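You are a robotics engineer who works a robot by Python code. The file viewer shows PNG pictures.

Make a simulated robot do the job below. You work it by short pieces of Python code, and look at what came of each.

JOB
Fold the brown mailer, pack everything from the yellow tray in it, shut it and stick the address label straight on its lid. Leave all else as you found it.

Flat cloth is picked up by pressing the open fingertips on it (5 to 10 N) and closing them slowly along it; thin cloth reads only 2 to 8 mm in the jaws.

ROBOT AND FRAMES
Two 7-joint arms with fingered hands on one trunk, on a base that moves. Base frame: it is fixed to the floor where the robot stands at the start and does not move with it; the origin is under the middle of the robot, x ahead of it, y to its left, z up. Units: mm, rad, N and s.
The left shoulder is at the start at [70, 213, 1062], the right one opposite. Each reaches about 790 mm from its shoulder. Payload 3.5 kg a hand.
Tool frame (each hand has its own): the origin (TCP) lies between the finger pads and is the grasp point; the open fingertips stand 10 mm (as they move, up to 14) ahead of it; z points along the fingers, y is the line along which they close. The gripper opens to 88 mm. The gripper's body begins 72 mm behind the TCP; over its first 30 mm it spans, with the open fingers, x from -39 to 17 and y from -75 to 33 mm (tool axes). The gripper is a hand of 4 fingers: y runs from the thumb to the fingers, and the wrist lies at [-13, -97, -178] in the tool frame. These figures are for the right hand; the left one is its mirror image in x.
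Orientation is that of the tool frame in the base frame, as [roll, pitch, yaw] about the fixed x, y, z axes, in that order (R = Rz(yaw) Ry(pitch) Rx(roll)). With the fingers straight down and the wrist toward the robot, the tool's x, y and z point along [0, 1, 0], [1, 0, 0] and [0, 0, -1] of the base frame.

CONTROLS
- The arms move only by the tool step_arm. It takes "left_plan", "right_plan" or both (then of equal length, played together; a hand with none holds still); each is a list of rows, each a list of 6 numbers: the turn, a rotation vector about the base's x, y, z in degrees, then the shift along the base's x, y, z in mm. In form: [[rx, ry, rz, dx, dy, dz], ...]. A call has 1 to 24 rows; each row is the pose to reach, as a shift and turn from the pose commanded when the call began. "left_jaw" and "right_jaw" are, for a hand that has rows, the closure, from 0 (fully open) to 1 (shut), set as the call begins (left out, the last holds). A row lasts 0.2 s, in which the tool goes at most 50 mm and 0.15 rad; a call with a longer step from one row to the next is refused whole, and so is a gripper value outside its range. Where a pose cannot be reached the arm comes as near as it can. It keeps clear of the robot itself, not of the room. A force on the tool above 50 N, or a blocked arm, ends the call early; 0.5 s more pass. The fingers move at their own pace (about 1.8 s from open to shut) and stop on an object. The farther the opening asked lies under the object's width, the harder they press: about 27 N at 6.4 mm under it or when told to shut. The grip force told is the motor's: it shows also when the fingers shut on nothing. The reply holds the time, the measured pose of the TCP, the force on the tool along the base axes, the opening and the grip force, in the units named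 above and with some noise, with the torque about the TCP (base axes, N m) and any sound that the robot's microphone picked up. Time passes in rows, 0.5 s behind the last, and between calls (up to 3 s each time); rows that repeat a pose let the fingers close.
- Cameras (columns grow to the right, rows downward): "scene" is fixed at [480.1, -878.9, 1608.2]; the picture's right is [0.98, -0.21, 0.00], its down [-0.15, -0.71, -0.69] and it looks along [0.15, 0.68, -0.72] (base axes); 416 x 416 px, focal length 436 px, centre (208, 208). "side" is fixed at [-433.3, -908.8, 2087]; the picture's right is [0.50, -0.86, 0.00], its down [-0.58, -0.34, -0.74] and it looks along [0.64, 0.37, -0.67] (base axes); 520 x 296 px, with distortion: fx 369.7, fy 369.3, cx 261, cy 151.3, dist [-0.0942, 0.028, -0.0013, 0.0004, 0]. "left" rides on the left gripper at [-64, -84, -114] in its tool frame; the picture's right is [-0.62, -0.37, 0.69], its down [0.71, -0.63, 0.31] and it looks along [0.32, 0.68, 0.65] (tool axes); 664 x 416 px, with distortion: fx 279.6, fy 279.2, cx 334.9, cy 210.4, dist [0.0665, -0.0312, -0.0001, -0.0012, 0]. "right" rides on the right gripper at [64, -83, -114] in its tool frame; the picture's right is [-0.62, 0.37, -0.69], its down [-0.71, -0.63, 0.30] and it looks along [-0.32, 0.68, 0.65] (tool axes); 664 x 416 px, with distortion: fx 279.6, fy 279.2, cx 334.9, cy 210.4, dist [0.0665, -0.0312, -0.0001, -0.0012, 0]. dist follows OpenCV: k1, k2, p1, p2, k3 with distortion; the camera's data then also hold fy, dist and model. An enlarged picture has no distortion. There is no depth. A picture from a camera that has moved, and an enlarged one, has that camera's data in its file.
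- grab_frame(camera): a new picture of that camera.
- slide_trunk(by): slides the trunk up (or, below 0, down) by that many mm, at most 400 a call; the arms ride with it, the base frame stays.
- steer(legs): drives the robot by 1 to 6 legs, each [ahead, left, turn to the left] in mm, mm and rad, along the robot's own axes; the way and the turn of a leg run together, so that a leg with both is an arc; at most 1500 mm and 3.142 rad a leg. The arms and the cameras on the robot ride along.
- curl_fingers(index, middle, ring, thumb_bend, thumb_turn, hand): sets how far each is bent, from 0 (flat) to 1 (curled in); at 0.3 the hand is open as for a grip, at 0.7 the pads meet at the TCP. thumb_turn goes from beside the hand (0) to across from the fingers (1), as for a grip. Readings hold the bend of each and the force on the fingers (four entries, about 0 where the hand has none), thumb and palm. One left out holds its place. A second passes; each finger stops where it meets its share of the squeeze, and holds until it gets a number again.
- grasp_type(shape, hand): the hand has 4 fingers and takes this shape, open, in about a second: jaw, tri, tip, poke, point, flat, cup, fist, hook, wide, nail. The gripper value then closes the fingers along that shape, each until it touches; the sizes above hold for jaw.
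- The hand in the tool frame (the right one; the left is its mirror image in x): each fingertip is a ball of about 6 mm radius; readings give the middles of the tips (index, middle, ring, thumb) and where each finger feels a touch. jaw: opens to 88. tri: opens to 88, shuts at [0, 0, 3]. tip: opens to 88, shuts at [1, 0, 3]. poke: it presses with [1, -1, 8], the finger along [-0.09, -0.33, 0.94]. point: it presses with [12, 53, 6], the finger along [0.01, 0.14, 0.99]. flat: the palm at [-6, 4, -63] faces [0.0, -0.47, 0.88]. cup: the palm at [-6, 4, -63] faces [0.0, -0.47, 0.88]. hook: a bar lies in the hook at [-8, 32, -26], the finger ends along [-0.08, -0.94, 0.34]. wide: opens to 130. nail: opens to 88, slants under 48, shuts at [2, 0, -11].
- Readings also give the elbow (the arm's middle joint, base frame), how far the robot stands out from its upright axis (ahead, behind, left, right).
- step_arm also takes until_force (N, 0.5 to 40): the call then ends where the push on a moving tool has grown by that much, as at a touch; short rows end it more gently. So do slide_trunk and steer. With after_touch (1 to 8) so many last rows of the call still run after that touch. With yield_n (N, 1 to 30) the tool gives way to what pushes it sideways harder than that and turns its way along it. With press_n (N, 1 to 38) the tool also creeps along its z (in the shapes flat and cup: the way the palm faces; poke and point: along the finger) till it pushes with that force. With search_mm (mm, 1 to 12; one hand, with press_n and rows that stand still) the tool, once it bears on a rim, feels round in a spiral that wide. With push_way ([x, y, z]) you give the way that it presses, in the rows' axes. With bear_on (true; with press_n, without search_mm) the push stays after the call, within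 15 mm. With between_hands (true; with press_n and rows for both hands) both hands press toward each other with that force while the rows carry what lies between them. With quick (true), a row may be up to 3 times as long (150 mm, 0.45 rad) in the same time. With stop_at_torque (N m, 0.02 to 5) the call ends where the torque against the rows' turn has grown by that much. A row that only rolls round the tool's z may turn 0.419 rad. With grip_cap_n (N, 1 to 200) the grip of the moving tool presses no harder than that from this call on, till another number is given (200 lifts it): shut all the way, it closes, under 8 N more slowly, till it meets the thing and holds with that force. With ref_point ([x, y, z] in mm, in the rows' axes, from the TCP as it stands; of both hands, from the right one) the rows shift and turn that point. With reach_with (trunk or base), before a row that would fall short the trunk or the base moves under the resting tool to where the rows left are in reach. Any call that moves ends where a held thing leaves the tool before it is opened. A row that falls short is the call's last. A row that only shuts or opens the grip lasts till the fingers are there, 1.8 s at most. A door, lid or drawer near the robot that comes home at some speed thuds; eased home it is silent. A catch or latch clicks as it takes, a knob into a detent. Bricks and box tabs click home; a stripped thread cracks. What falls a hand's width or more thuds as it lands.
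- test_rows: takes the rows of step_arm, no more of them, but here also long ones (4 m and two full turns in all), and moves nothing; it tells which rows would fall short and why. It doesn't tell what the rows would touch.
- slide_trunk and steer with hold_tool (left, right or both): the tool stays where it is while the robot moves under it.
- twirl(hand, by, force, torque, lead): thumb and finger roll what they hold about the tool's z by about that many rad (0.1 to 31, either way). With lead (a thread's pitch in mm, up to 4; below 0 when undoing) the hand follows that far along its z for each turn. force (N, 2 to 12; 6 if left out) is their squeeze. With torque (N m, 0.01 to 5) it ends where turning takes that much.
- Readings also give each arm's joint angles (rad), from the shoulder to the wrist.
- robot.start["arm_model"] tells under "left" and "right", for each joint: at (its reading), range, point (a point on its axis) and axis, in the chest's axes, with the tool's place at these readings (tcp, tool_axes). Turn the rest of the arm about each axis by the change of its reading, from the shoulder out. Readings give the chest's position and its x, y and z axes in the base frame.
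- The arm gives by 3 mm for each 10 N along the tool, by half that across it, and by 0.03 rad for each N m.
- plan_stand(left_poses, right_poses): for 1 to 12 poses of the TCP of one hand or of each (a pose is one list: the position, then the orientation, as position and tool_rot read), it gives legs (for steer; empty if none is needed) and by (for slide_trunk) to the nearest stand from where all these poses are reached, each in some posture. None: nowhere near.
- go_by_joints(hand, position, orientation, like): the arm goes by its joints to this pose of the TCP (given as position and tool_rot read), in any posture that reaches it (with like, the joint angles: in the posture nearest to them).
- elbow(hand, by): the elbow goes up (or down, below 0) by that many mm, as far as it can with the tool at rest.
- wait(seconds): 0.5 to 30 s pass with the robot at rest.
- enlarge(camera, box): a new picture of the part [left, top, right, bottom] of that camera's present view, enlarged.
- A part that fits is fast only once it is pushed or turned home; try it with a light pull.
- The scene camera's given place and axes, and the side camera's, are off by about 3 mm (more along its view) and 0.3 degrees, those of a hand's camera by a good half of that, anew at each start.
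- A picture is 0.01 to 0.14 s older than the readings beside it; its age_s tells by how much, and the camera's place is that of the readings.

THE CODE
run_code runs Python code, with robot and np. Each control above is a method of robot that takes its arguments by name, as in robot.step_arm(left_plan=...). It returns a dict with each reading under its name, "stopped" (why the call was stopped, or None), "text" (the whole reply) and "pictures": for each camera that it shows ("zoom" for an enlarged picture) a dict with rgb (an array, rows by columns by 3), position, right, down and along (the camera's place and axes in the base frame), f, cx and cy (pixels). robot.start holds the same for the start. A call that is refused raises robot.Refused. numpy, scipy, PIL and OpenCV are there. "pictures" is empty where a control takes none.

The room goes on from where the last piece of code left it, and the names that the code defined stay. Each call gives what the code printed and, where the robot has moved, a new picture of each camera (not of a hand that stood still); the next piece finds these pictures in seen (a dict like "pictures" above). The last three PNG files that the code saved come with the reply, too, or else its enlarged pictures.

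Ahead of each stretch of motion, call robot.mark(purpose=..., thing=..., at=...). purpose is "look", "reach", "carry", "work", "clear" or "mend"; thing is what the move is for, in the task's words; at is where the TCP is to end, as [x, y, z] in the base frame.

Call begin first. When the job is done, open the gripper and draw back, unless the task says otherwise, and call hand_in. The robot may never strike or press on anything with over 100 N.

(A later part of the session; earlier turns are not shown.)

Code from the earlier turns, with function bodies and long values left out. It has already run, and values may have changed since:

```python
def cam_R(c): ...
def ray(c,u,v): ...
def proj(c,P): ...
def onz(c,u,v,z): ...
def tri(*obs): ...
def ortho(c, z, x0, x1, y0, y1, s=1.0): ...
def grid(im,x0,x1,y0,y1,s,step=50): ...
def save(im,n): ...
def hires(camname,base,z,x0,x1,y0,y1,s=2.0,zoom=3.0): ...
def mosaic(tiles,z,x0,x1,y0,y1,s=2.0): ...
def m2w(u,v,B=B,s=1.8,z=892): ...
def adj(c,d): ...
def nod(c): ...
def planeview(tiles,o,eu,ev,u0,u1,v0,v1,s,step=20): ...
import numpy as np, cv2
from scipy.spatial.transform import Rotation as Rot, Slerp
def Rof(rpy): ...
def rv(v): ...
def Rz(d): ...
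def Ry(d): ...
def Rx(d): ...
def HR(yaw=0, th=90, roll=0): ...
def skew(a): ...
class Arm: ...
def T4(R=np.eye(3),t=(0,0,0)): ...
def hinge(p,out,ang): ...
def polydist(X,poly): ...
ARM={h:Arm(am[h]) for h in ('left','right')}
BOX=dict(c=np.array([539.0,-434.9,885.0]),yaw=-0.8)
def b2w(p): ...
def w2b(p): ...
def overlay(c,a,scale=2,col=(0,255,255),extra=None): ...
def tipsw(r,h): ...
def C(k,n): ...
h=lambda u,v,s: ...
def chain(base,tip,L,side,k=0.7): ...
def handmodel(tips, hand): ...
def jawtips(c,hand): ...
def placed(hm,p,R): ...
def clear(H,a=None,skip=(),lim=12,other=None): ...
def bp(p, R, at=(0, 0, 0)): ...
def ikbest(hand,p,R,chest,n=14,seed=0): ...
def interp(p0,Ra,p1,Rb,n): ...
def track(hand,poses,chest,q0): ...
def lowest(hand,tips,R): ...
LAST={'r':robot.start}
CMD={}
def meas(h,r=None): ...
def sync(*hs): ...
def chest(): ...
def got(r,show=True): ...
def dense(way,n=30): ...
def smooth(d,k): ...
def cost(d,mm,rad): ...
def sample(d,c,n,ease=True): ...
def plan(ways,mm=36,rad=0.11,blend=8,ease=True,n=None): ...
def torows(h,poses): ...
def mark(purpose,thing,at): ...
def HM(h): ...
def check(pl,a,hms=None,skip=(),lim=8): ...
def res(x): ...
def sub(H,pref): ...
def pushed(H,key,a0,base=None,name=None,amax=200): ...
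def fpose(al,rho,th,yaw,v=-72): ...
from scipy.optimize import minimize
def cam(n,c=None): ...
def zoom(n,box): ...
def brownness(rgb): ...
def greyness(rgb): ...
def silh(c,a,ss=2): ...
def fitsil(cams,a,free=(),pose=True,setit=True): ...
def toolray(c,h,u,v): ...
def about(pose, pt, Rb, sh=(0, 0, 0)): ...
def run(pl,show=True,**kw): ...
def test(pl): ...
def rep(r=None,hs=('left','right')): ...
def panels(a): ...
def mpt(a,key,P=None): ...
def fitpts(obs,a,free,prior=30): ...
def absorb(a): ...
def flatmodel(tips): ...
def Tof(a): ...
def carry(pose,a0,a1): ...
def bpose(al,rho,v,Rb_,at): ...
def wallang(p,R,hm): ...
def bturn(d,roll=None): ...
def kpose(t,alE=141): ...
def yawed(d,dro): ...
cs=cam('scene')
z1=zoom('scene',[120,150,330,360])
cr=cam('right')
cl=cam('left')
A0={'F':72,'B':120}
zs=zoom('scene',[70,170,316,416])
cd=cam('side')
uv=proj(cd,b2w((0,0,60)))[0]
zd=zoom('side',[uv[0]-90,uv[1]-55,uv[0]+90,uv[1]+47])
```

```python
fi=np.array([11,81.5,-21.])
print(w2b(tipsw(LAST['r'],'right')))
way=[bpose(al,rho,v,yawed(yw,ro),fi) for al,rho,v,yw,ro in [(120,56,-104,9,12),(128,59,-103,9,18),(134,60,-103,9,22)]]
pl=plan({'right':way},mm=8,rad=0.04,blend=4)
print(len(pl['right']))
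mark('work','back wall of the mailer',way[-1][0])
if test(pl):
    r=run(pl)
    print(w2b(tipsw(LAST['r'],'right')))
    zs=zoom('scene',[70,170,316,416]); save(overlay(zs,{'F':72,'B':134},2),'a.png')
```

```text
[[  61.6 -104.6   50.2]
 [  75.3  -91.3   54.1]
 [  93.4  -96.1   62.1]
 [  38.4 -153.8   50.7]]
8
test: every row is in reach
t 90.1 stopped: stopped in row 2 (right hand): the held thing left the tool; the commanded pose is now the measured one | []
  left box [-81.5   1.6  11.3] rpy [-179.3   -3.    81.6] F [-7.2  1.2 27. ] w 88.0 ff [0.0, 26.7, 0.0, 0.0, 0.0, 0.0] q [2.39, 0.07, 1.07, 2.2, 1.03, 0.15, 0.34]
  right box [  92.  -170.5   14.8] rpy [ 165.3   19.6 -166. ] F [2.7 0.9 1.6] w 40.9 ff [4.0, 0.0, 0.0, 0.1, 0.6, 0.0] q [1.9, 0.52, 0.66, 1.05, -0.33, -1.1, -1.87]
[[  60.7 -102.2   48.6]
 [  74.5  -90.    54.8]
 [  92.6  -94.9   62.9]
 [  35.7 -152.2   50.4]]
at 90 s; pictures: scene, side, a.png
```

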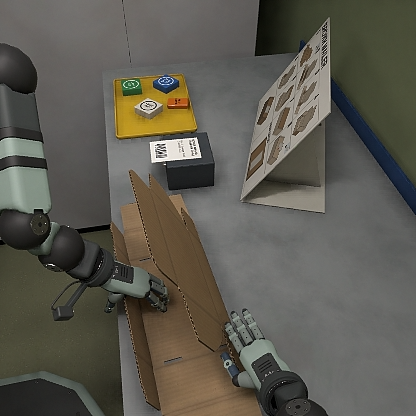

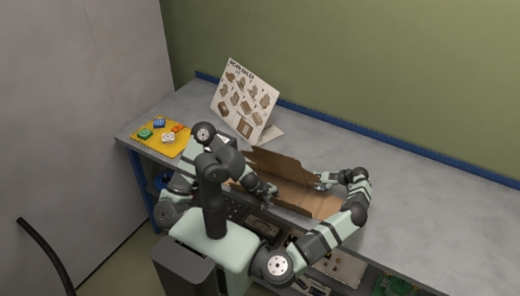

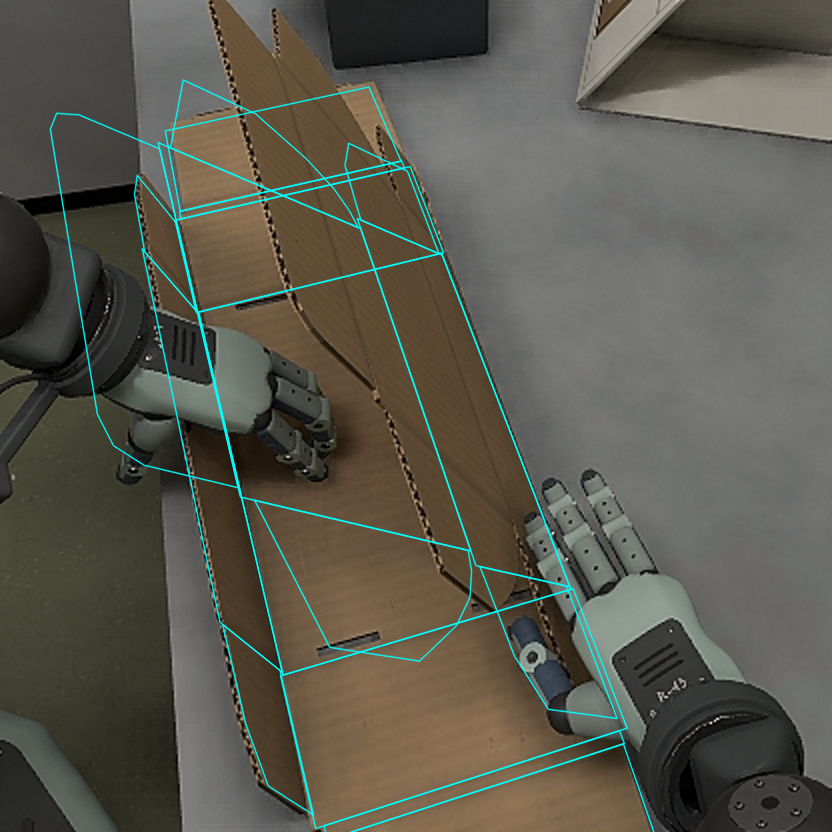

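```python
print(r['text'])
zs=zoom('scene',[70,150,336,416]); zd=zoom('side',[uv[0]-90,uv[1]-55,uv[0]+90,uv[1]+47]); cr=cam('right')
A0={'F':72,'B':111}
save(overlay(zs,A0,2),'a.png'); save(overlay(zd,A0,2),'b.png'); save(overlay(cr,A0,2,extra=tipsw(LAST['r'],'right')),'c.png')
```

```text
clock: 90.1
left_position: [447.1, -438.1, 892.3]
left_tool_rot: [-3.13, -0.053, 1.425]
left_ft_force: [-7.2, 1.2, 27.0]
left_still pressing with: 28
left_wrist_torque: [-0.01, -1.35, -0.02]
left_gripper_width: 88.0
left_grasp_force: 0.1
left_shape: jaw
left_bend: [0.3, 0.3, 0.3, 0.29, 0.97]
left_finger forces: [0.0, 26.7, 0.0, 0.0, 0.0, 0.0]
left_fingertips: [[-5.0, 50.5, 2.0], [9.3, 49.8, 3.0], [22.9, 50.5, -0.2], [-0.9, -49.7, 0.9]]
left_touch: [-, [6.2, 53.3, 8.8], -, -]
left_joint angles: [2.388, 0.066, 1.07, 2.204, 1.03, 0.147, 0.337]
left_elbow: [314.7, -241.5, 1269.1]
right_position: [635.2, -594.2, 895.8]
right_tool_rot: [2.885, 0.342, -2.897]
right_ft_force: [2.7, 0.9, 1.6]
right_wrist_torque: [0.13, 0.17, -0.27]
right_gripper_width: 40.9
right_grasp_force: 2.5
right_shape: fingers
right_bend: [0.0, 0.0, 0.0, 1.0, 0.0]
right_finger forces: [4.0, 0.0, 0.0, 0.1, 0.6, 0.0]
right_fingertips: [[7.8, 79.8, -19.0], [-8.9, 89.6, -17.1], [-27.7, 82.7, -20.9], [37.8, 39.0, -42.8]]
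right_touch: [[10.8, 84.0, -20.1], -, -, [29.7, 16.1, -53.0]]
right_joint angles: [1.901, 0.518, 0.663, 1.047, -0.326, -1.103, -1.868]
right_elbow: [360.4, -796.9, 1130.2]
right joints allow a turn about the tool's z of: [3.84, -2.269]
trunk travel left (down, up): [-626.0, 214.0]
robot x, y, heading: [33.3, -450.7, -0.004]
stands out: [642.0, 265.0, 283.0, 418.0]
chest position: [33.2, -452.1, 1063.2]
chest axes: [[1.0, -0.0033, 0.0005], [0.0033, 1.0, 0.0009], [-0.0005, -0.0009, 1.0]]
stopped in row 2 (right hand): the held thing left the tool; the commanded pose is now the measured one
at 91 s; pictures: a.png, b.png, c.png
```

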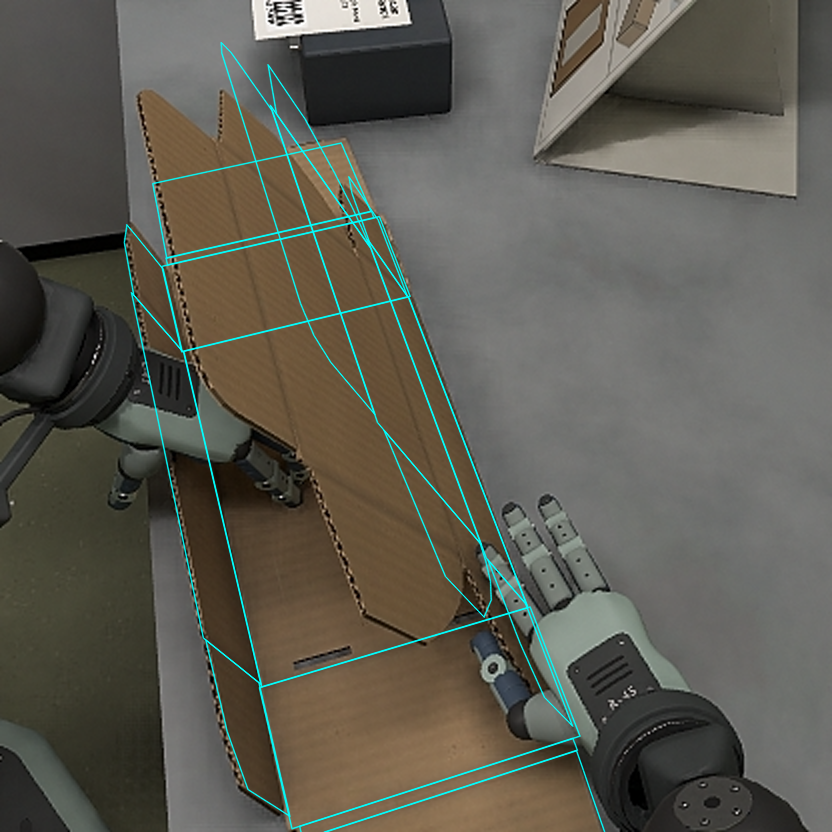

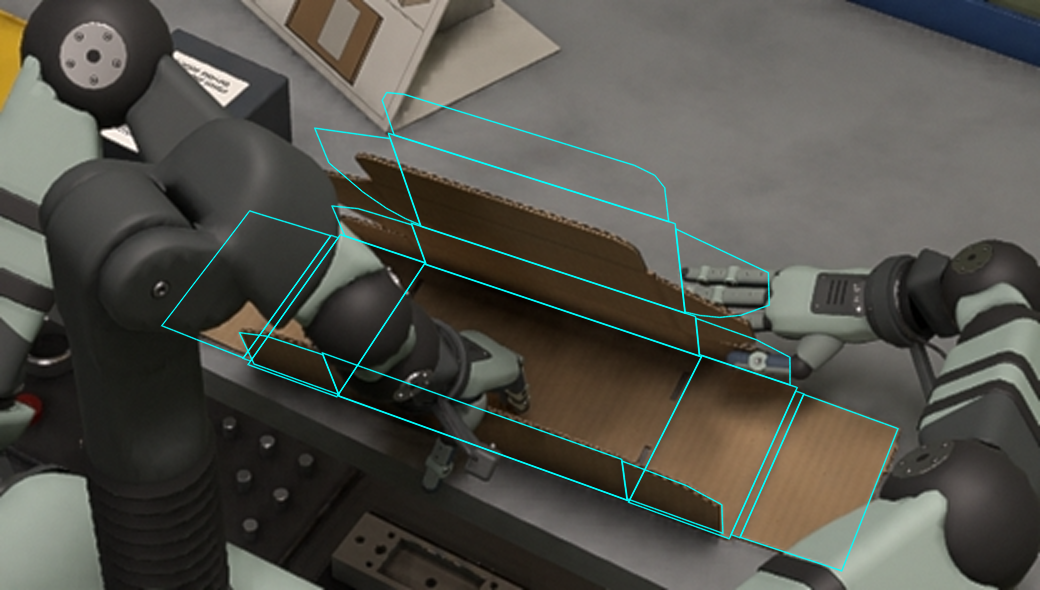

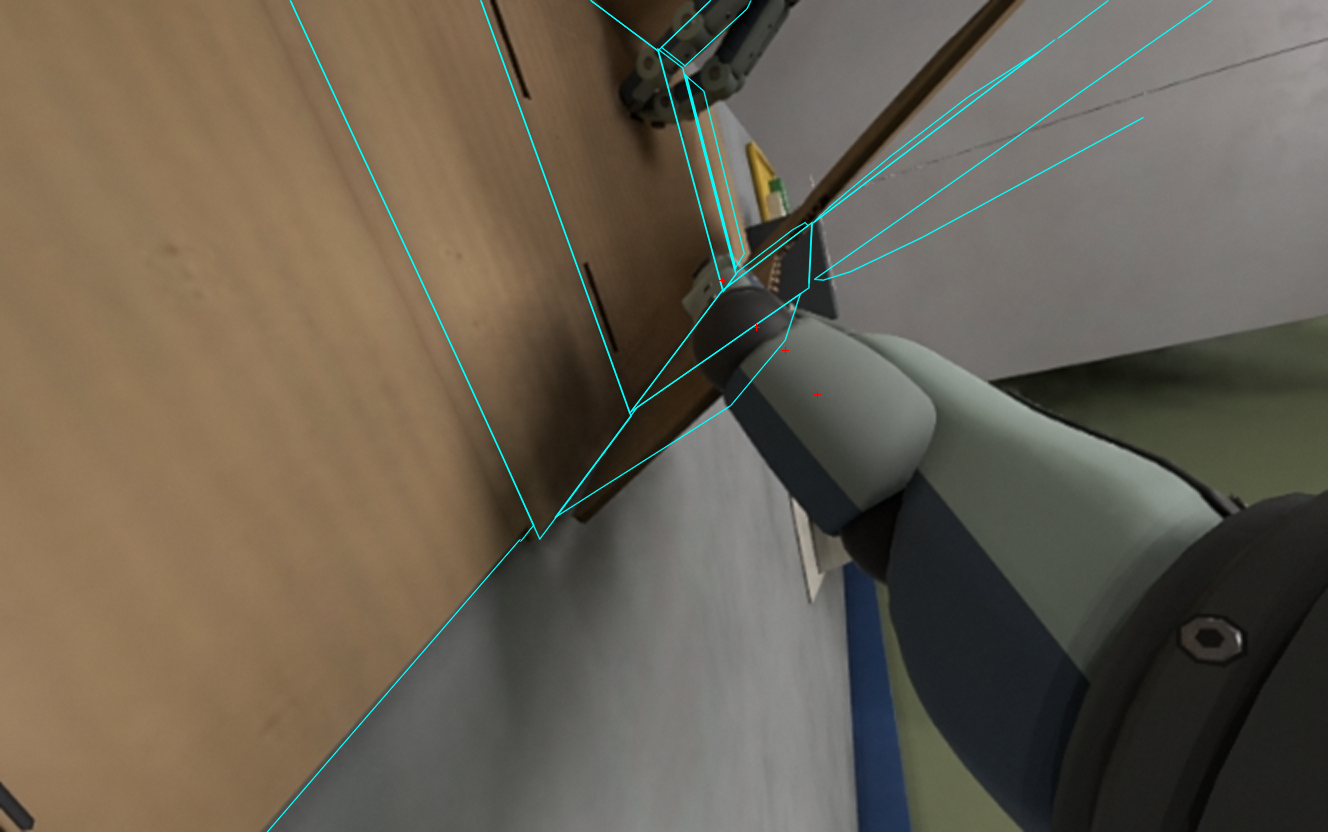

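```python
for w_ in [CMD['right']]+way:
    p,R=w_
    print([w2b(p+R@np.array(t)) for t in [(80,5,-55),(60,25,-50),(37,39,-43),(64,-83,-114)]])
print(flatmodel(LAST['r']['right_fingertips'])[0].shape)
```

```text
[array([   1. , -194.1,   39.3]), array([  16.3, -170.8,   46.2]), array([  36.4, -152.2,   50.9]), array([  19.9, -292.5,   77.4])]
[array([  -3.7, -197.7,   34.9]), array([  10.2, -174. ,   43.2]), array([  29.2, -154.9,   50. ]), array([  12.2, -295.1,   76.7])]
[array([ -10.1, -196.7,   27.5]), array([   2.9, -173. ,   37.2]), array([  21.1, -153.9,   46. ]), array([   1.4, -294.1,   70.7])]
[array([ -13.9, -196.7,   20.7]), array([  -1.6, -173. ,   31.3]), array([  15.9, -153.9,   41.3]), array([  -5.4, -294.1,   64.6])]
(123, 3)
at 91 s; pictures: none, as the robot has not moved
```

```python
mark('work','back wall of the mailer',way[-1][0])
got(robot.curl_fingers(thumb_bend=0.7,hand='right'))
pl=plan({'right':way},mm=7,rad=0.04,blend=4)
if test(pl):
    r=run(pl)
    print(w2b(tipsw(LAST['r'],'right')), r['right_touch'])
    zs=zoom('scene',[70,150,336,416]); save(overlay(zs,{'F':72,'B':134},2),'a.png')
```

```text
t 91.9 stopped: None | []
  left box [-81.5   1.9  11. ] rpy [-179.3   -3.    81.6] F [-6.3  0.2 26.1] w 88.0 ff [0.1, 25.8, 0.0, 0.1, 0.0, 0.0] q [2.39, 0.07, 1.07, 2.2, 1.03, 0.15, 0.34]
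  right box [  92.9 -170.1   15.9] rpy [ 165.4   19.5 -166.1] F [1.9 0.9 3.8] w 80.4 ff [2.9, 0.1, 0.0, 0.1, 0.0, 0.1] q [1.9, 0.52, 0.66, 1.05, -0.32, -1.1, -1.86]
test: every row is in reach
t 94.2 stopped: None | []
  left box [-80.1   1.3  10.3] rpy [-179.6   -3.1   81.8] F [-4.3  0.7 27. ] w 88.0 ff [0.0, 27.2, 0.0, 0.0, 0.4, 0.1] q [2.39, 0.07, 1.07, 2.2, 1.03, 0.15, 0.34]
  right box [  80.9 -173.3   22.8] rpy [ 169.7   35.9 -163.2] F [ 3.6 -0.5  1.5] w 91.5 ff [3.5, 0.0, 0.0, 0.1, 0.0, 0.0] q [2.09, 0.6, 0.46, 1.38, -0.42, -0.78, -2.11]
[[  35.9 -104.    48. ]
 [  51.7  -92.4   54.7]
 [  66.7  -96.9   67.7]
 [ -13.4 -193.8   19.6]] [[13.3, 86.5, -23.8], None, None, None]
at 94 s; pictures: scene, right, side, a.png
```

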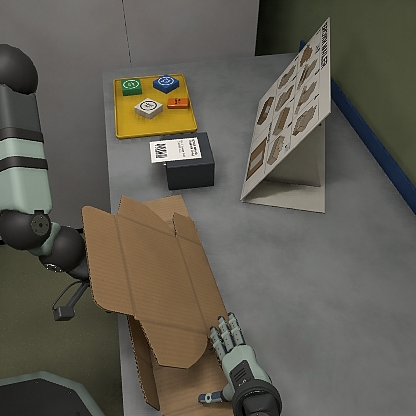

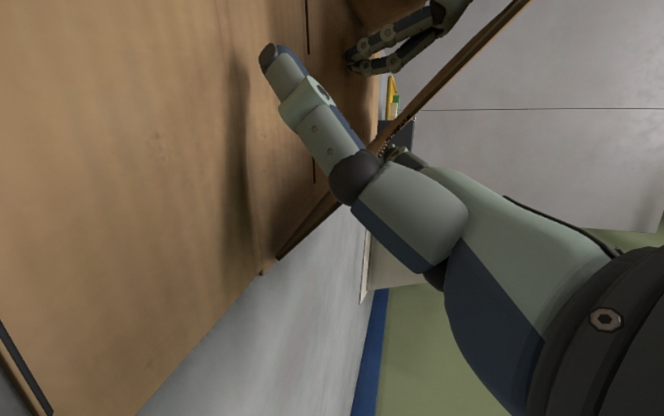

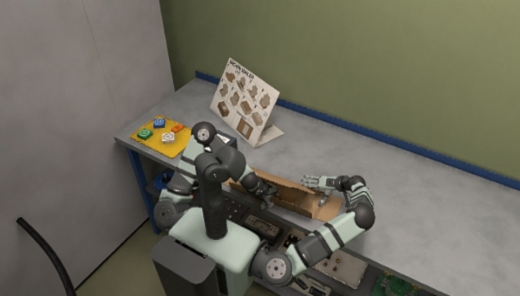

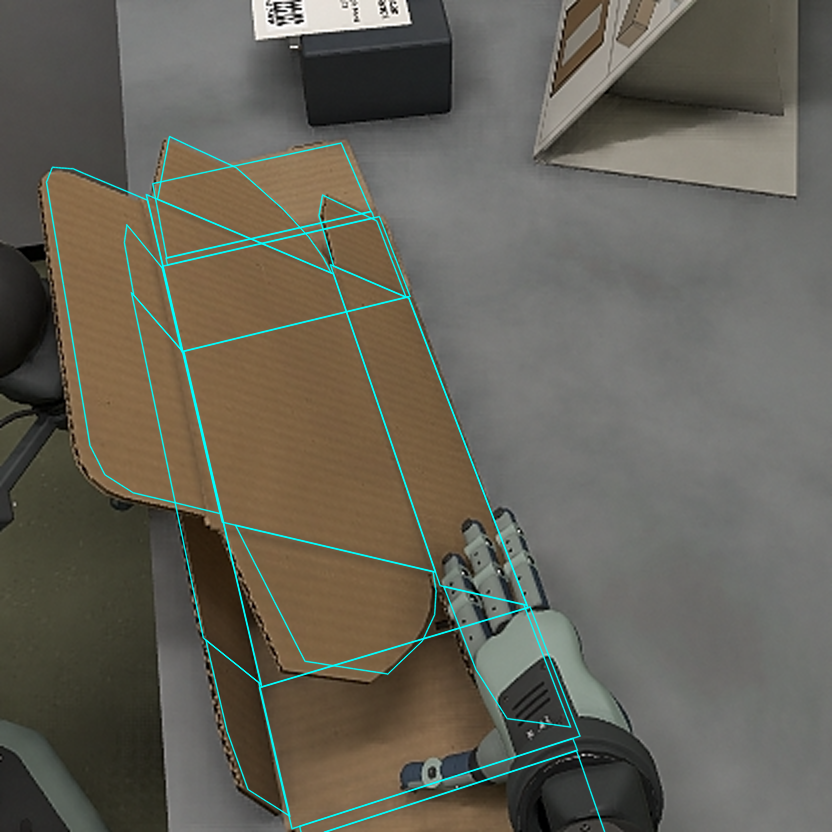

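```python
print({h:ARM[h].rg.round(2).tolist() for h in ARM})
print(LAST['r']['right_fingertips'], [round(v,1) for v in np.degrees(Rot.from_matrix(Rz(-BOX['yaw'])@CMD['right'][1]@HR(90,82).T).as_rotvec())])
src='''
def sdpanel(Xb,r,poly):
    # signed clearance of spheres from a panel; positive on the outer (lower when flat) side
    d=polydist(Xb,poly); return d-r-1.25
def qs(Hs,a,keys,k,rest,yld=60,lim=(-60,136),n=4):
    # crude frictionless quasi-static run: Hs list of placed hands, keys: hinge names, k: stiffness N mm per deg, rest: rest angles
    a=dict(a); rest=dict(rest); out=[]; names=[q for q in keys]
    for H in Hs:
        Xb=w2b(H[0]); r=H[1]
        P=panels(a); near=np.zeros(len(r),bool)
        for q in names: near|=polydist(Xb,P[q])-r<25
        Xb=Xb[near]; r=r[near]
        def E(x):
            d=dict(a); d.update(zip(keys,x)); P=panels(d); e=0
            for q,v in zip(keys,x):
                z=abs(v-rest[q]); e+=k[q]*(0.5*z*z if z<yld else yld*(z-yld/2))*np.pi/180
                e+=20*max(0,v-lim[1])**2
                if len(r): e+=2*np.sum(np.minimum(sdpanel(Xb,r,P[q]),0)**2)
            return e
        x=np.array([a[q] for q in keys],float)
        x=minimize(E,x,method='L-BFGS-B',bounds=[(v-6,v+6) for v in x],options=dict(maxiter=25,eps=1e-3)).x
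        a.update(zip(keys,x))
        for q in keys:
            if a[q]-rest[q]>yld: rest[q]=a[q]-yld
        out.append({q:round(float(a[q]),1) for q in keys})
    return out,rest
def fine(v,p0,step=2.5):
    out=[]; prev=p0
    for q in v:
        n=max(1,int(np.ceil(max(np.linalg.norm(q[0]-prev[0])/step,np.linalg.norm(Rot.from_matrix(q[1]@prev[1].T).as_rotvec())*100/step)))); out+=interp(*prev,*q,n); prev=q
    return out
'''
open('lib7.py','w').write(src); exec(src)
tF=np.array(LAST['r']['right_fingertips']); hmE=flatmodel(tF)
RE=HR(90,82)
back=[bpose(120,56,-106,yawed(9,12),fi),bpose(95,50,-118,yawed(6,4),fi),bp((98,-145,42),RE,fi),bp((86,-168,40),RE,fi)]
earB=[bp(p,RE,fi) for p in [(68,-168,40),(41,-149,41),(23,-128,40),(17,-105,39),(17,-87,38)]]
Hs=[placed(hmE,*q) for q in fine(earB,back[-1])]
o,rs=qs(Hs,{'F':72,'B':70,'eBR':25},['B','eBR'],{'B':3.3,'eBR':1.0},{'B':70,'eBR':25})
print(o[::4],o[-1],rs)
pl=plan({'right':back},mm=22,rad=0.09,blend=8); test(pl)
for q in pl['right']: print(w2b(q[0]+q[1]@fi), clear(placed(hmE,*q),{'F':72,'B':70,'eBR':25},(),10))
```

```text
{'left': [[-1.15, 2.97], [-0.4, 2.57], [-2.57, 2.57], [0.03, 2.51], [-1.47, 1.47], [-2.01, 2.01], [-3.0, 3.0]], 'right': [[-1.15, 2.97], [-0.4, 2.57], [-2.57, 2.57], [0.03, 2.51], [-1.47, 1.47], [-2.01, 2.01], [-3.0, 3.0]]}
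[[9.5, 82.5, -23.5], [-8.9, 89.6, -17.1], [-27.7, 82.7, -20.9], [80.0, 8.8, -53.2]] [np.float64(5.8), np.float64(-35.8), np.float64(12.4)]
[{'B': 70.0, 'eBR': 25.0}, {'B': 70.0, 'eBR': 25.0}, {'B': 71.3, 'eBR': 31.8}, {'B': 72.5, 'eBR': 40.9}, {'B': 73.3, 'eBR': 50.3}, {'B': 73.2, 'eBR': 59.5}, {'B': 74.3, 'eBR': 68.3}, {'B': 71.9, 'eBR': 81.5}, {'B': 69.7, 'eBR': 91.9}, {'B': 68.2, 'eBR': 102.2}, {'B': 67.3, 'eBR': 111.8}, {'B': 63.5, 'eBR': 121.1}, {'B': 62.8, 'eBR': 131.3}] {'B': 59.1, 'eBR': 136.0} {'B': 70, 'eBR': np.float64(76.01887972315336)}
test: every row is in reach
[  40.1 -104.2   47.3] {}
[  46.3 -105.6   49.6] {}
[  58.3 -110.9   51.2] {'B': ('ring3', 0.6), 'lid': ('ring3', 2.0), 'eBR': ('ring2', 0.4), 'dR': ('ring3', 3.0)}
[  72.6 -119.    51.3] {'B': ('middle3', -1.0), 'lid': ('ring3', 3.3), 'eBR': ('middle2', -7.9), 'dR': ('ring2', 1.1)}
[  81.  -126.7   49.4] {'B': ('middle3', -3.4), 'eBR': ('index1', -4.9)}
[  88.  -134.    46.8] {'B': ('middle3', 7.8), 'eBR': ('index2', -5.4)}
[  93.9 -141.    44. ] {'eBR': ('index2', 3.8)}
[  93.6 -153.5   41.3] {'eBR': ('index2', 9.9)}
[  86. -168.   40.] {'eBR': ('index2', 10.0)}
at 94 s; pictures: scene, side
```

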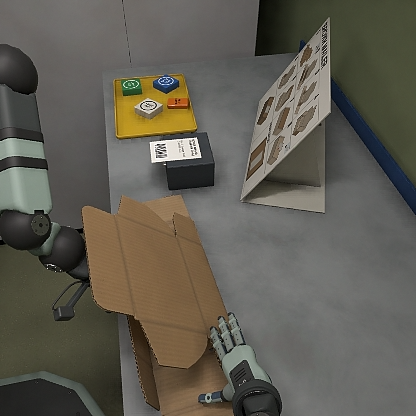

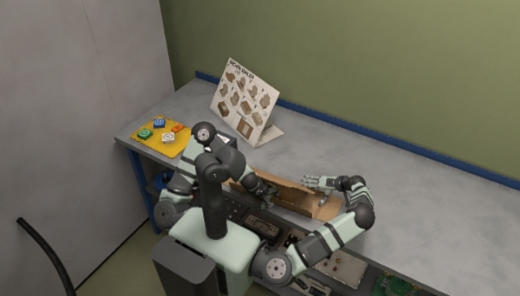

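```python
pl=plan({'right':back},mm=14,rad=0.07,blend=8)
mark('reach','right back corner ear of the mailer',back[-1][0])
if test(pl):
    r=run(pl)
    print(w2b(tipsw(LAST['r'],'right')))
```

```text
test: every row is in reach
t 98.0 stopped: None | []
  left box [-79.6   0.6  12.5] rpy [-179.6   -3.2   81.7] F [-1.4  0.2 28.2] w 88.0 ff [0.1, 27.6, 0.0, 0.0, 0.2, 0.0] q [2.39, 0.07, 1.07, 2.2, 1.03, 0.15, 0.34]
  right box [  98.2 -246.8    6.2] rpy [ 171.8   -0.3 -174.9] F [ 0.4  0.2 -0.3] w 88.5 ff [0.1, 0.0, 0.1, 0.0, 0.0, 0.0] q [1.74, 0.4, 0.69, 0.53, -0.15, -1.5, -1.68]
[[  88.6 -170.1   37.5]
 [ 107.2 -160.5   35.9]
 [ 126.  -167.9   38.6]
 [  19.3 -244.4   59. ]]
at 98 s; pictures: scene, right, side
```

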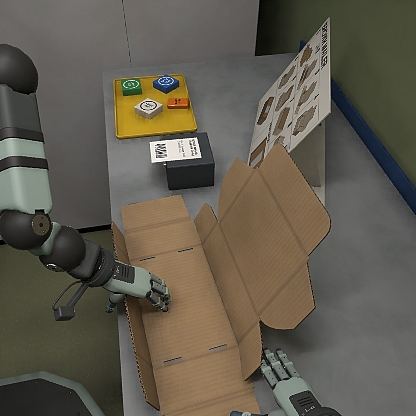

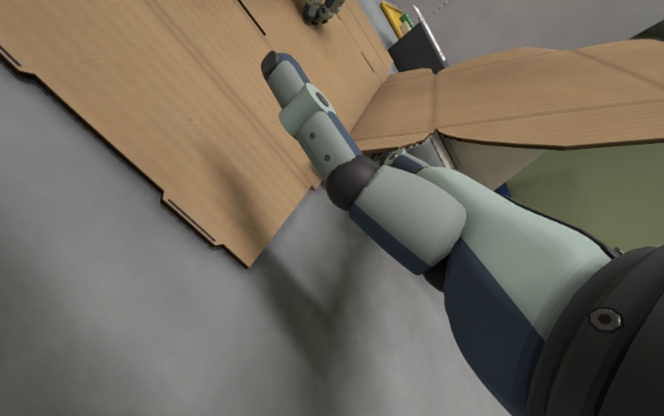

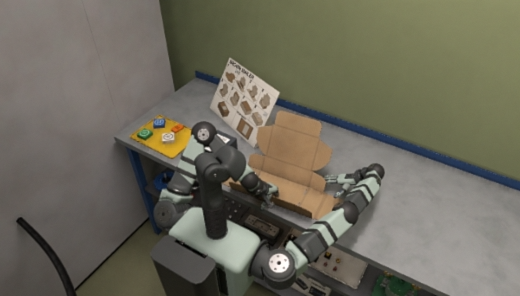

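```python
zs=zoom('scene',[70,150,336,416]); zd=zoom('side',[uv[0]-90,uv[1]-55,uv[0]+90,uv[1]+47]); cr=cam('right')
A0={'F':72,'B':70,'eBR':25}
save(overlay(zs,A0,2),'a.png'); save(overlay(zd,A0,2),'b.png'); save(overlay(cr,A0,2,extra=tipsw(LAST['r'],'right')),'c.png')
```

```text
at 98 s; pictures: a.png, b.png, c.png
```

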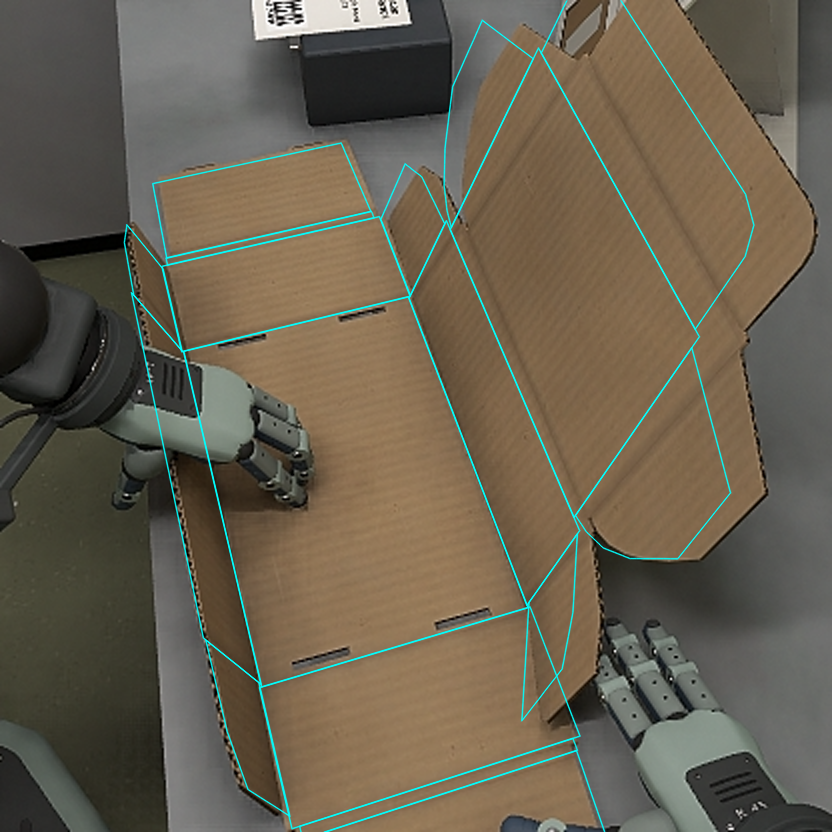

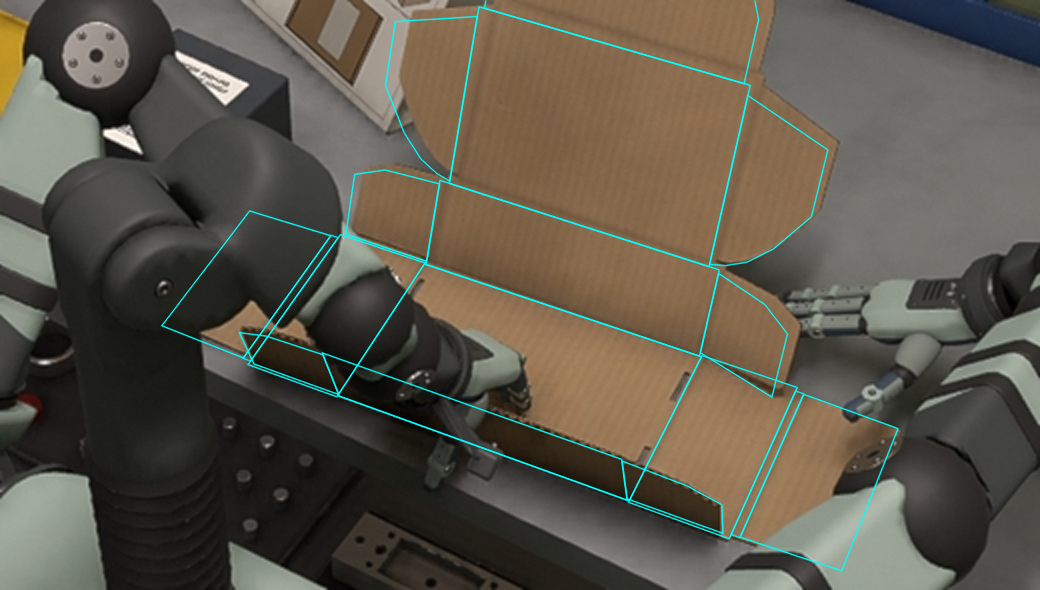

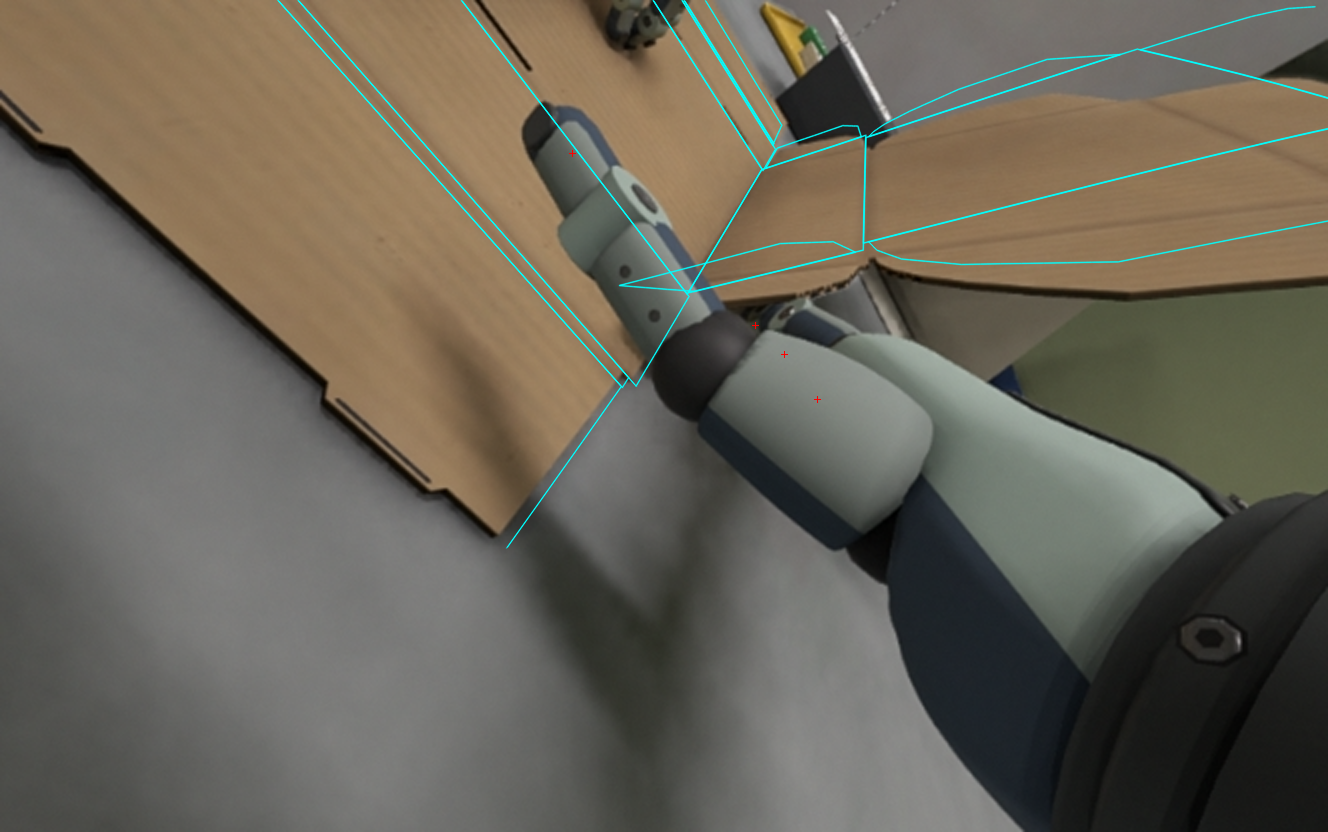

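```python
ob=[(zs,2,(766,494),('dR',5)),(zs,2,(700,560),('dR',4)),(zs,2,(526,25),('dL',5)),(zs,2,(746,340),('lid',3)),(zs,2,(543,722),('eBR',1)),(zs,2,(597,672),('eBR',2)),(zs,2,(424,167),('eBL',2)),
    (zs,2,(321,657),'RF'),(zs,2,(463,618),'RB'),(zs,2,(242,340),'LF'),(zs,2,(362,314),'LB'),
    (zd,2,(838,143),('dR',5)),(zd,2,(778,395),('eBR',1)),(zd,2,(800,328),('eBR',2)),(zd,2,(680,386),'RB'),(cr,2,(497,535),('IR',2))]
A1=fitpts(ob,A0,['tu','tv','rz','B','lid','eBR','dR'])
save(overlay(zs,A1,2),'a.png')
```

```text
{'tu': 1.0, 'tv': 0.4, 'rz': -1.0, 'B': 61.0, 'lid': 2.2, 'eBR': 16.3, 'dR': 3.1}
res mm [1.0, 0.7, 1.5, 1.5, 1.4, 0.5, 1.8, 0.5, 0.7, 0.6, 1.0, 1.3, 3.8, 2.8, 1.2, 1.4]
at 98 s; pictures: a.png
```

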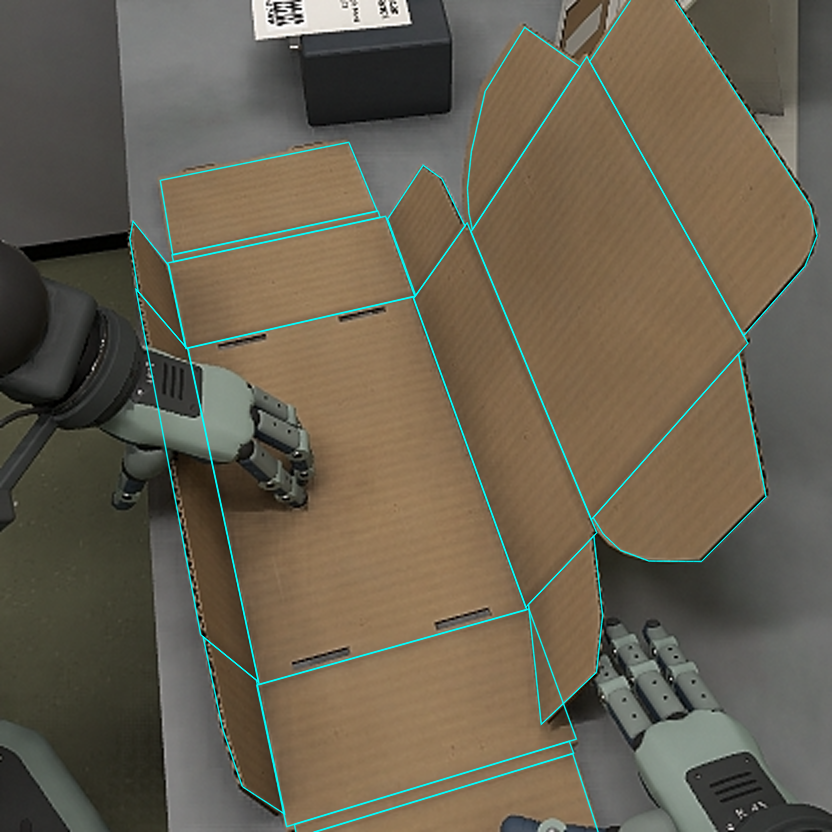

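```python
A=absorb(dict(A1)); A.update(lid=1,dR=2,B=62); print(A)
fr=np.array([-27.7,82.7,-20.9])
earB=[bp(p,RE,fi) for p in [(70,-170,41),(45,-151,42),(29,-130,42),(22,-110,41),(22,-97,40)]]
Hs=[placed(hmE,*q) for q in fine(earB,CMD['right'])]
o,rs=qs(Hs,A,['B','eBR'],{'B':2.4,'eBR':1.0},{'B':62,'eBR':16})
print(o[::4],o[-1],rs)
a_=dict(A); a_.update(o[-1]); print(clear(Hs[-1],a_,(),12))
def earco(a,key,X):
    P=panels(a)[key]; e1=(P[1]-P[0])/np.linalg.norm(P[1]-P[0]); e2=(P[4]-P[0])/np.linalg.norm(P[4]-P[0]); d=w2b(X)-P[0]; return np.c_[d@e1,d@e2+3,d@np.cross(e1,e2)]
for i in range(0,len(Hs),6):
    a_=dict(A); a_.update(o[i]); p,R=fine(earB,CMD['right'])[i]; print(o[i],earco(a_,'eBR',p+tF[:3]@R.T).round(0).tolist())
rnd=[bp(p,RE,fi) for p in [(18,-135,42),(-15,-180,44)]]+[bp(p,RE,fr) for p in [(-70,-212,44),(-104,-205,42),(-104,-172,40)]]
earF=[bp(p,RE,fr) for p in [(-68,-166,39),(-41,-149,39),(-25,-128,38),(-19,-108,37),(-19,-96,36)]]
Hs=[placed(hmE,*q) for q in fine(earF,rnd[-1])]
o,rs=qs(Hs,dict(A,eFR=0),['F','eFR'],{'F':3.3,'eFR':1.0},{'F':72,'eFR':0})
print(o[::4],o[-1],rs)
for i in range(0,len(Hs),6):
    a_=dict(A); a_.update(o[i]); p,R=fine(earF,rnd[-1])[i]; print(o[i],earco(a_,'eFR',p+tF[:3]@R.T).round(0).tolist())
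a_=dict(A); a_.update(o[-1]); print(clear(Hs[-1],a_,(),12,placed(HM('left'),*meas('left'))))
pl=plan({'right':earB+rnd+earF},mm=22,rad=0.09,blend=8); test(pl)
```

```text
BOX {'c': array([ 529.4, -432. ,  881. ]), 'yaw': np.float64(4.068723910351814)}
{'F': 72, 'B': 62, 'eBR': 16.3, 'lid': 1, 'dR': 2}
[{'B': 63.7, 'eBR': 21.0}, {'B': 65.1, 'eBR': 26.5}, {'B': 65.9, 'eBR': 32.6}, {'B': 67.1, 'eBR': 41.3}, {'B': 67.6, 'eBR': 50.6}, {'B': 66.9, 'eBR': 59.9}, {'B': 68.9, 'eBR': 69.2}, {'B': 63.9, 'eBR': 83.3}, {'B': 61.1, 'eBR': 94.4}, {'B': 59.5, 'eBR': 104.8}, {'B': 58.9, 'eBR': 113.5}, {'B': 53.9, 'eBR': 122.3}] {'B': 53.4, 'eBR': 127.3} {'B': 62, 'eBR': np.float64(67.34878618881645)}
{'eBR': ('ring3', -0.3)}
{'B': 63.7, 'eBR': 21.0} [[51.0, 44.0, -9.0], [37.0, 47.0, -23.0], [38.0, 58.0, -41.0]]
{'B': 65.6, 'eBR': 29.2} [[57.0, 39.0, -8.0], [41.0, 42.0, -20.0], [39.0, 53.0, -38.0]]
{'B': 67.1, 'eBR': 41.3} [[55.0, 36.0, -7.0], [37.0, 38.0, -16.0], [32.0, 48.0, -33.0]]
{'B': 67.3, 'eBR': 55.3} [[56.0, 32.0, -7.0], [36.0, 34.0, -11.0], [27.0, 44.0, -27.0]]
{'B': 68.9, 'eBR': 69.2} [[56.0, 30.0, -7.0], [36.0, 31.0, -7.0], [23.0, 41.0, -20.0]]
{'B': 62.2, 'eBR': 89.0} [[61.0, 20.0, -15.0], [42.0, 24.0, -7.0], [27.0, 35.0, -15.0]]
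{'B': 59.5, 'eBR': 104.8} [[63.0, 14.0, -19.0], [47.0, 18.0, -7.0], [31.0, 30.0, -10.0]]
{'B': 56.5, 'eBR': 117.7} [[66.0, 8.0, -23.0], [53.0, 13.0, -7.0], [38.0, 26.0, -7.0]]
[{'F': 72.0, 'eFR': 0.0}, {'F': 73.4, 'eFR': 6.3}, {'F': 75.0, 'eFR': 13.2}, {'F': 76.6, 'eFR': 22.2}, {'F': 77.8, 'eFR': 31.7}, {'F': 78.6, 'eFR': 42.0}, {'F': 78.2, 'eFR': 52.5}, {'F': 76.7, 'eFR': 62.6}, {'F': 76.3, 'eFR': 73.9}, {'F': 72.6, 'eFR': 87.3}, {'F': 70.6, 'eFR': 98.3}, {'F': 69.5, 'eFR': 108.4}, {'F': 68.1, 'eFR': 117.3}, {'F': 64.4, 'eFR': 128.0}] {'F': 64.4, 'eFR': 128.0} {'F': 72, 'eFR': np.float64(68.00604422589538)}
{'F': 72.0, 'eFR': 0.0} [[56.0, 61.0, 46.0], [49.0, 50.0, 30.0], [56.0, 47.0, 11.0]]
{'F': 74.1, 'eFR': 9.5} [[48.0, 55.0, 42.0], [43.0, 45.0, 25.0], [53.0, 42.0, 8.0]]
{'F': 76.6, 'eFR': 22.2} [[39.0, 49.0, 40.0], [38.0, 40.0, 22.0], [52.0, 38.0, 7.0]]
{'F': 78.3, 'eFR': 36.7} [[30.0, 46.0, 36.0], [34.0, 37.0, 18.0], [51.0, 36.0, 7.0]]
{'F': 78.2, 'eFR': 52.5} [[24.0, 43.0, 29.0], [33.0, 34.0, 13.0], [52.0, 33.0, 7.0]]
{'F': 75.6, 'eFR': 67.7} [[23.0, 40.0, 21.0], [35.0, 31.0, 7.0], [56.0, 29.0, 7.0]]
{'F': 72.6, 'eFR': 87.3} [[24.0, 37.0, 16.0], [40.0, 26.0, 7.0], [59.0, 23.0, 13.0]]
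{'F': 70.0, 'eFR': 103.6} [[28.0, 33.0, 11.0], [45.0, 22.0, 7.0], [62.0, 18.0, 18.0]]
{'F': 68.1, 'eFR': 117.3} [[35.0, 30.0, 7.0], [52.0, 18.0, 7.0], [65.0, 14.0, 22.0]]
{'eFR': ('index3', -0.3)}
test: every row is in reach
at 98 s; pictures: scene, side
```

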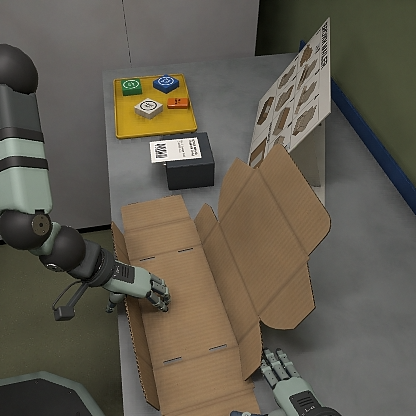

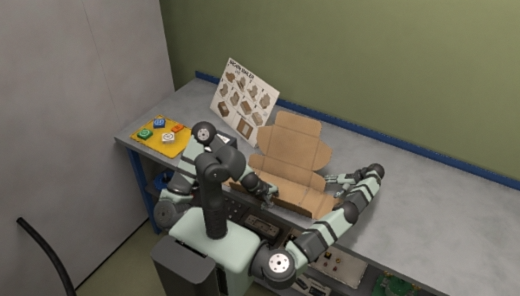

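```python
earB=[bp(p,RE,fi) for p in [(70,-170,42),(45,-151,44),(29,-130,44),(22,-110,44),(22,-98,44)]]
pl=plan({'right':earB},mm=10,rad=0.09,blend=8)
mark('work','right back corner ear of the mailer',earB[-1][0])
if test(pl):
    r=run(pl)
    print(w2b(tipsw(LAST['r'],'right')),r['right_touch'])
    a_=dict(A,B=55,eBR=125)
    zs=zoom('scene',[70,150,336,416]); cr=cam('right')
    save(overlay(zs,a_,2),'a.png'); save(overlay(cr,a_,2),'c.png')
```

```text
test: every row is in reach
t 100.8 stopped: None | []
  left box [-80.8  -2.3  12. ] rpy [-180.    -3.    81.9] F [-0.9  0.9 29.7] w 88.0 ff [0.0, 29.7, 0.0, 0.0, 0.2, 0.1] q [2.39, 0.06, 1.06, 2.2, 1.03, 0.16, 0.34]
  right box [  32.7 -178.1   10.2] rpy [ 171.8   -0.2 -175.7] F [ 0.  -0.6 -0.1] w 88.7 ff [0.0, 0.1, 0.7, 0.0, 0.0, 0.1] q [2.11, 0.52, 0.48, 1.33, -0.19, -1.03, -1.6]
[[  23.1 -101.    43.2]
 [  42.   -91.9   39. ]
 [  58.8  -96.4   48. ]
 [ -46.  -176.7   63.2]] [None, None, [-30.7, 92.7, -26.9], None]
at 101 s; pictures: scene, right, side, a.png, c.png
```

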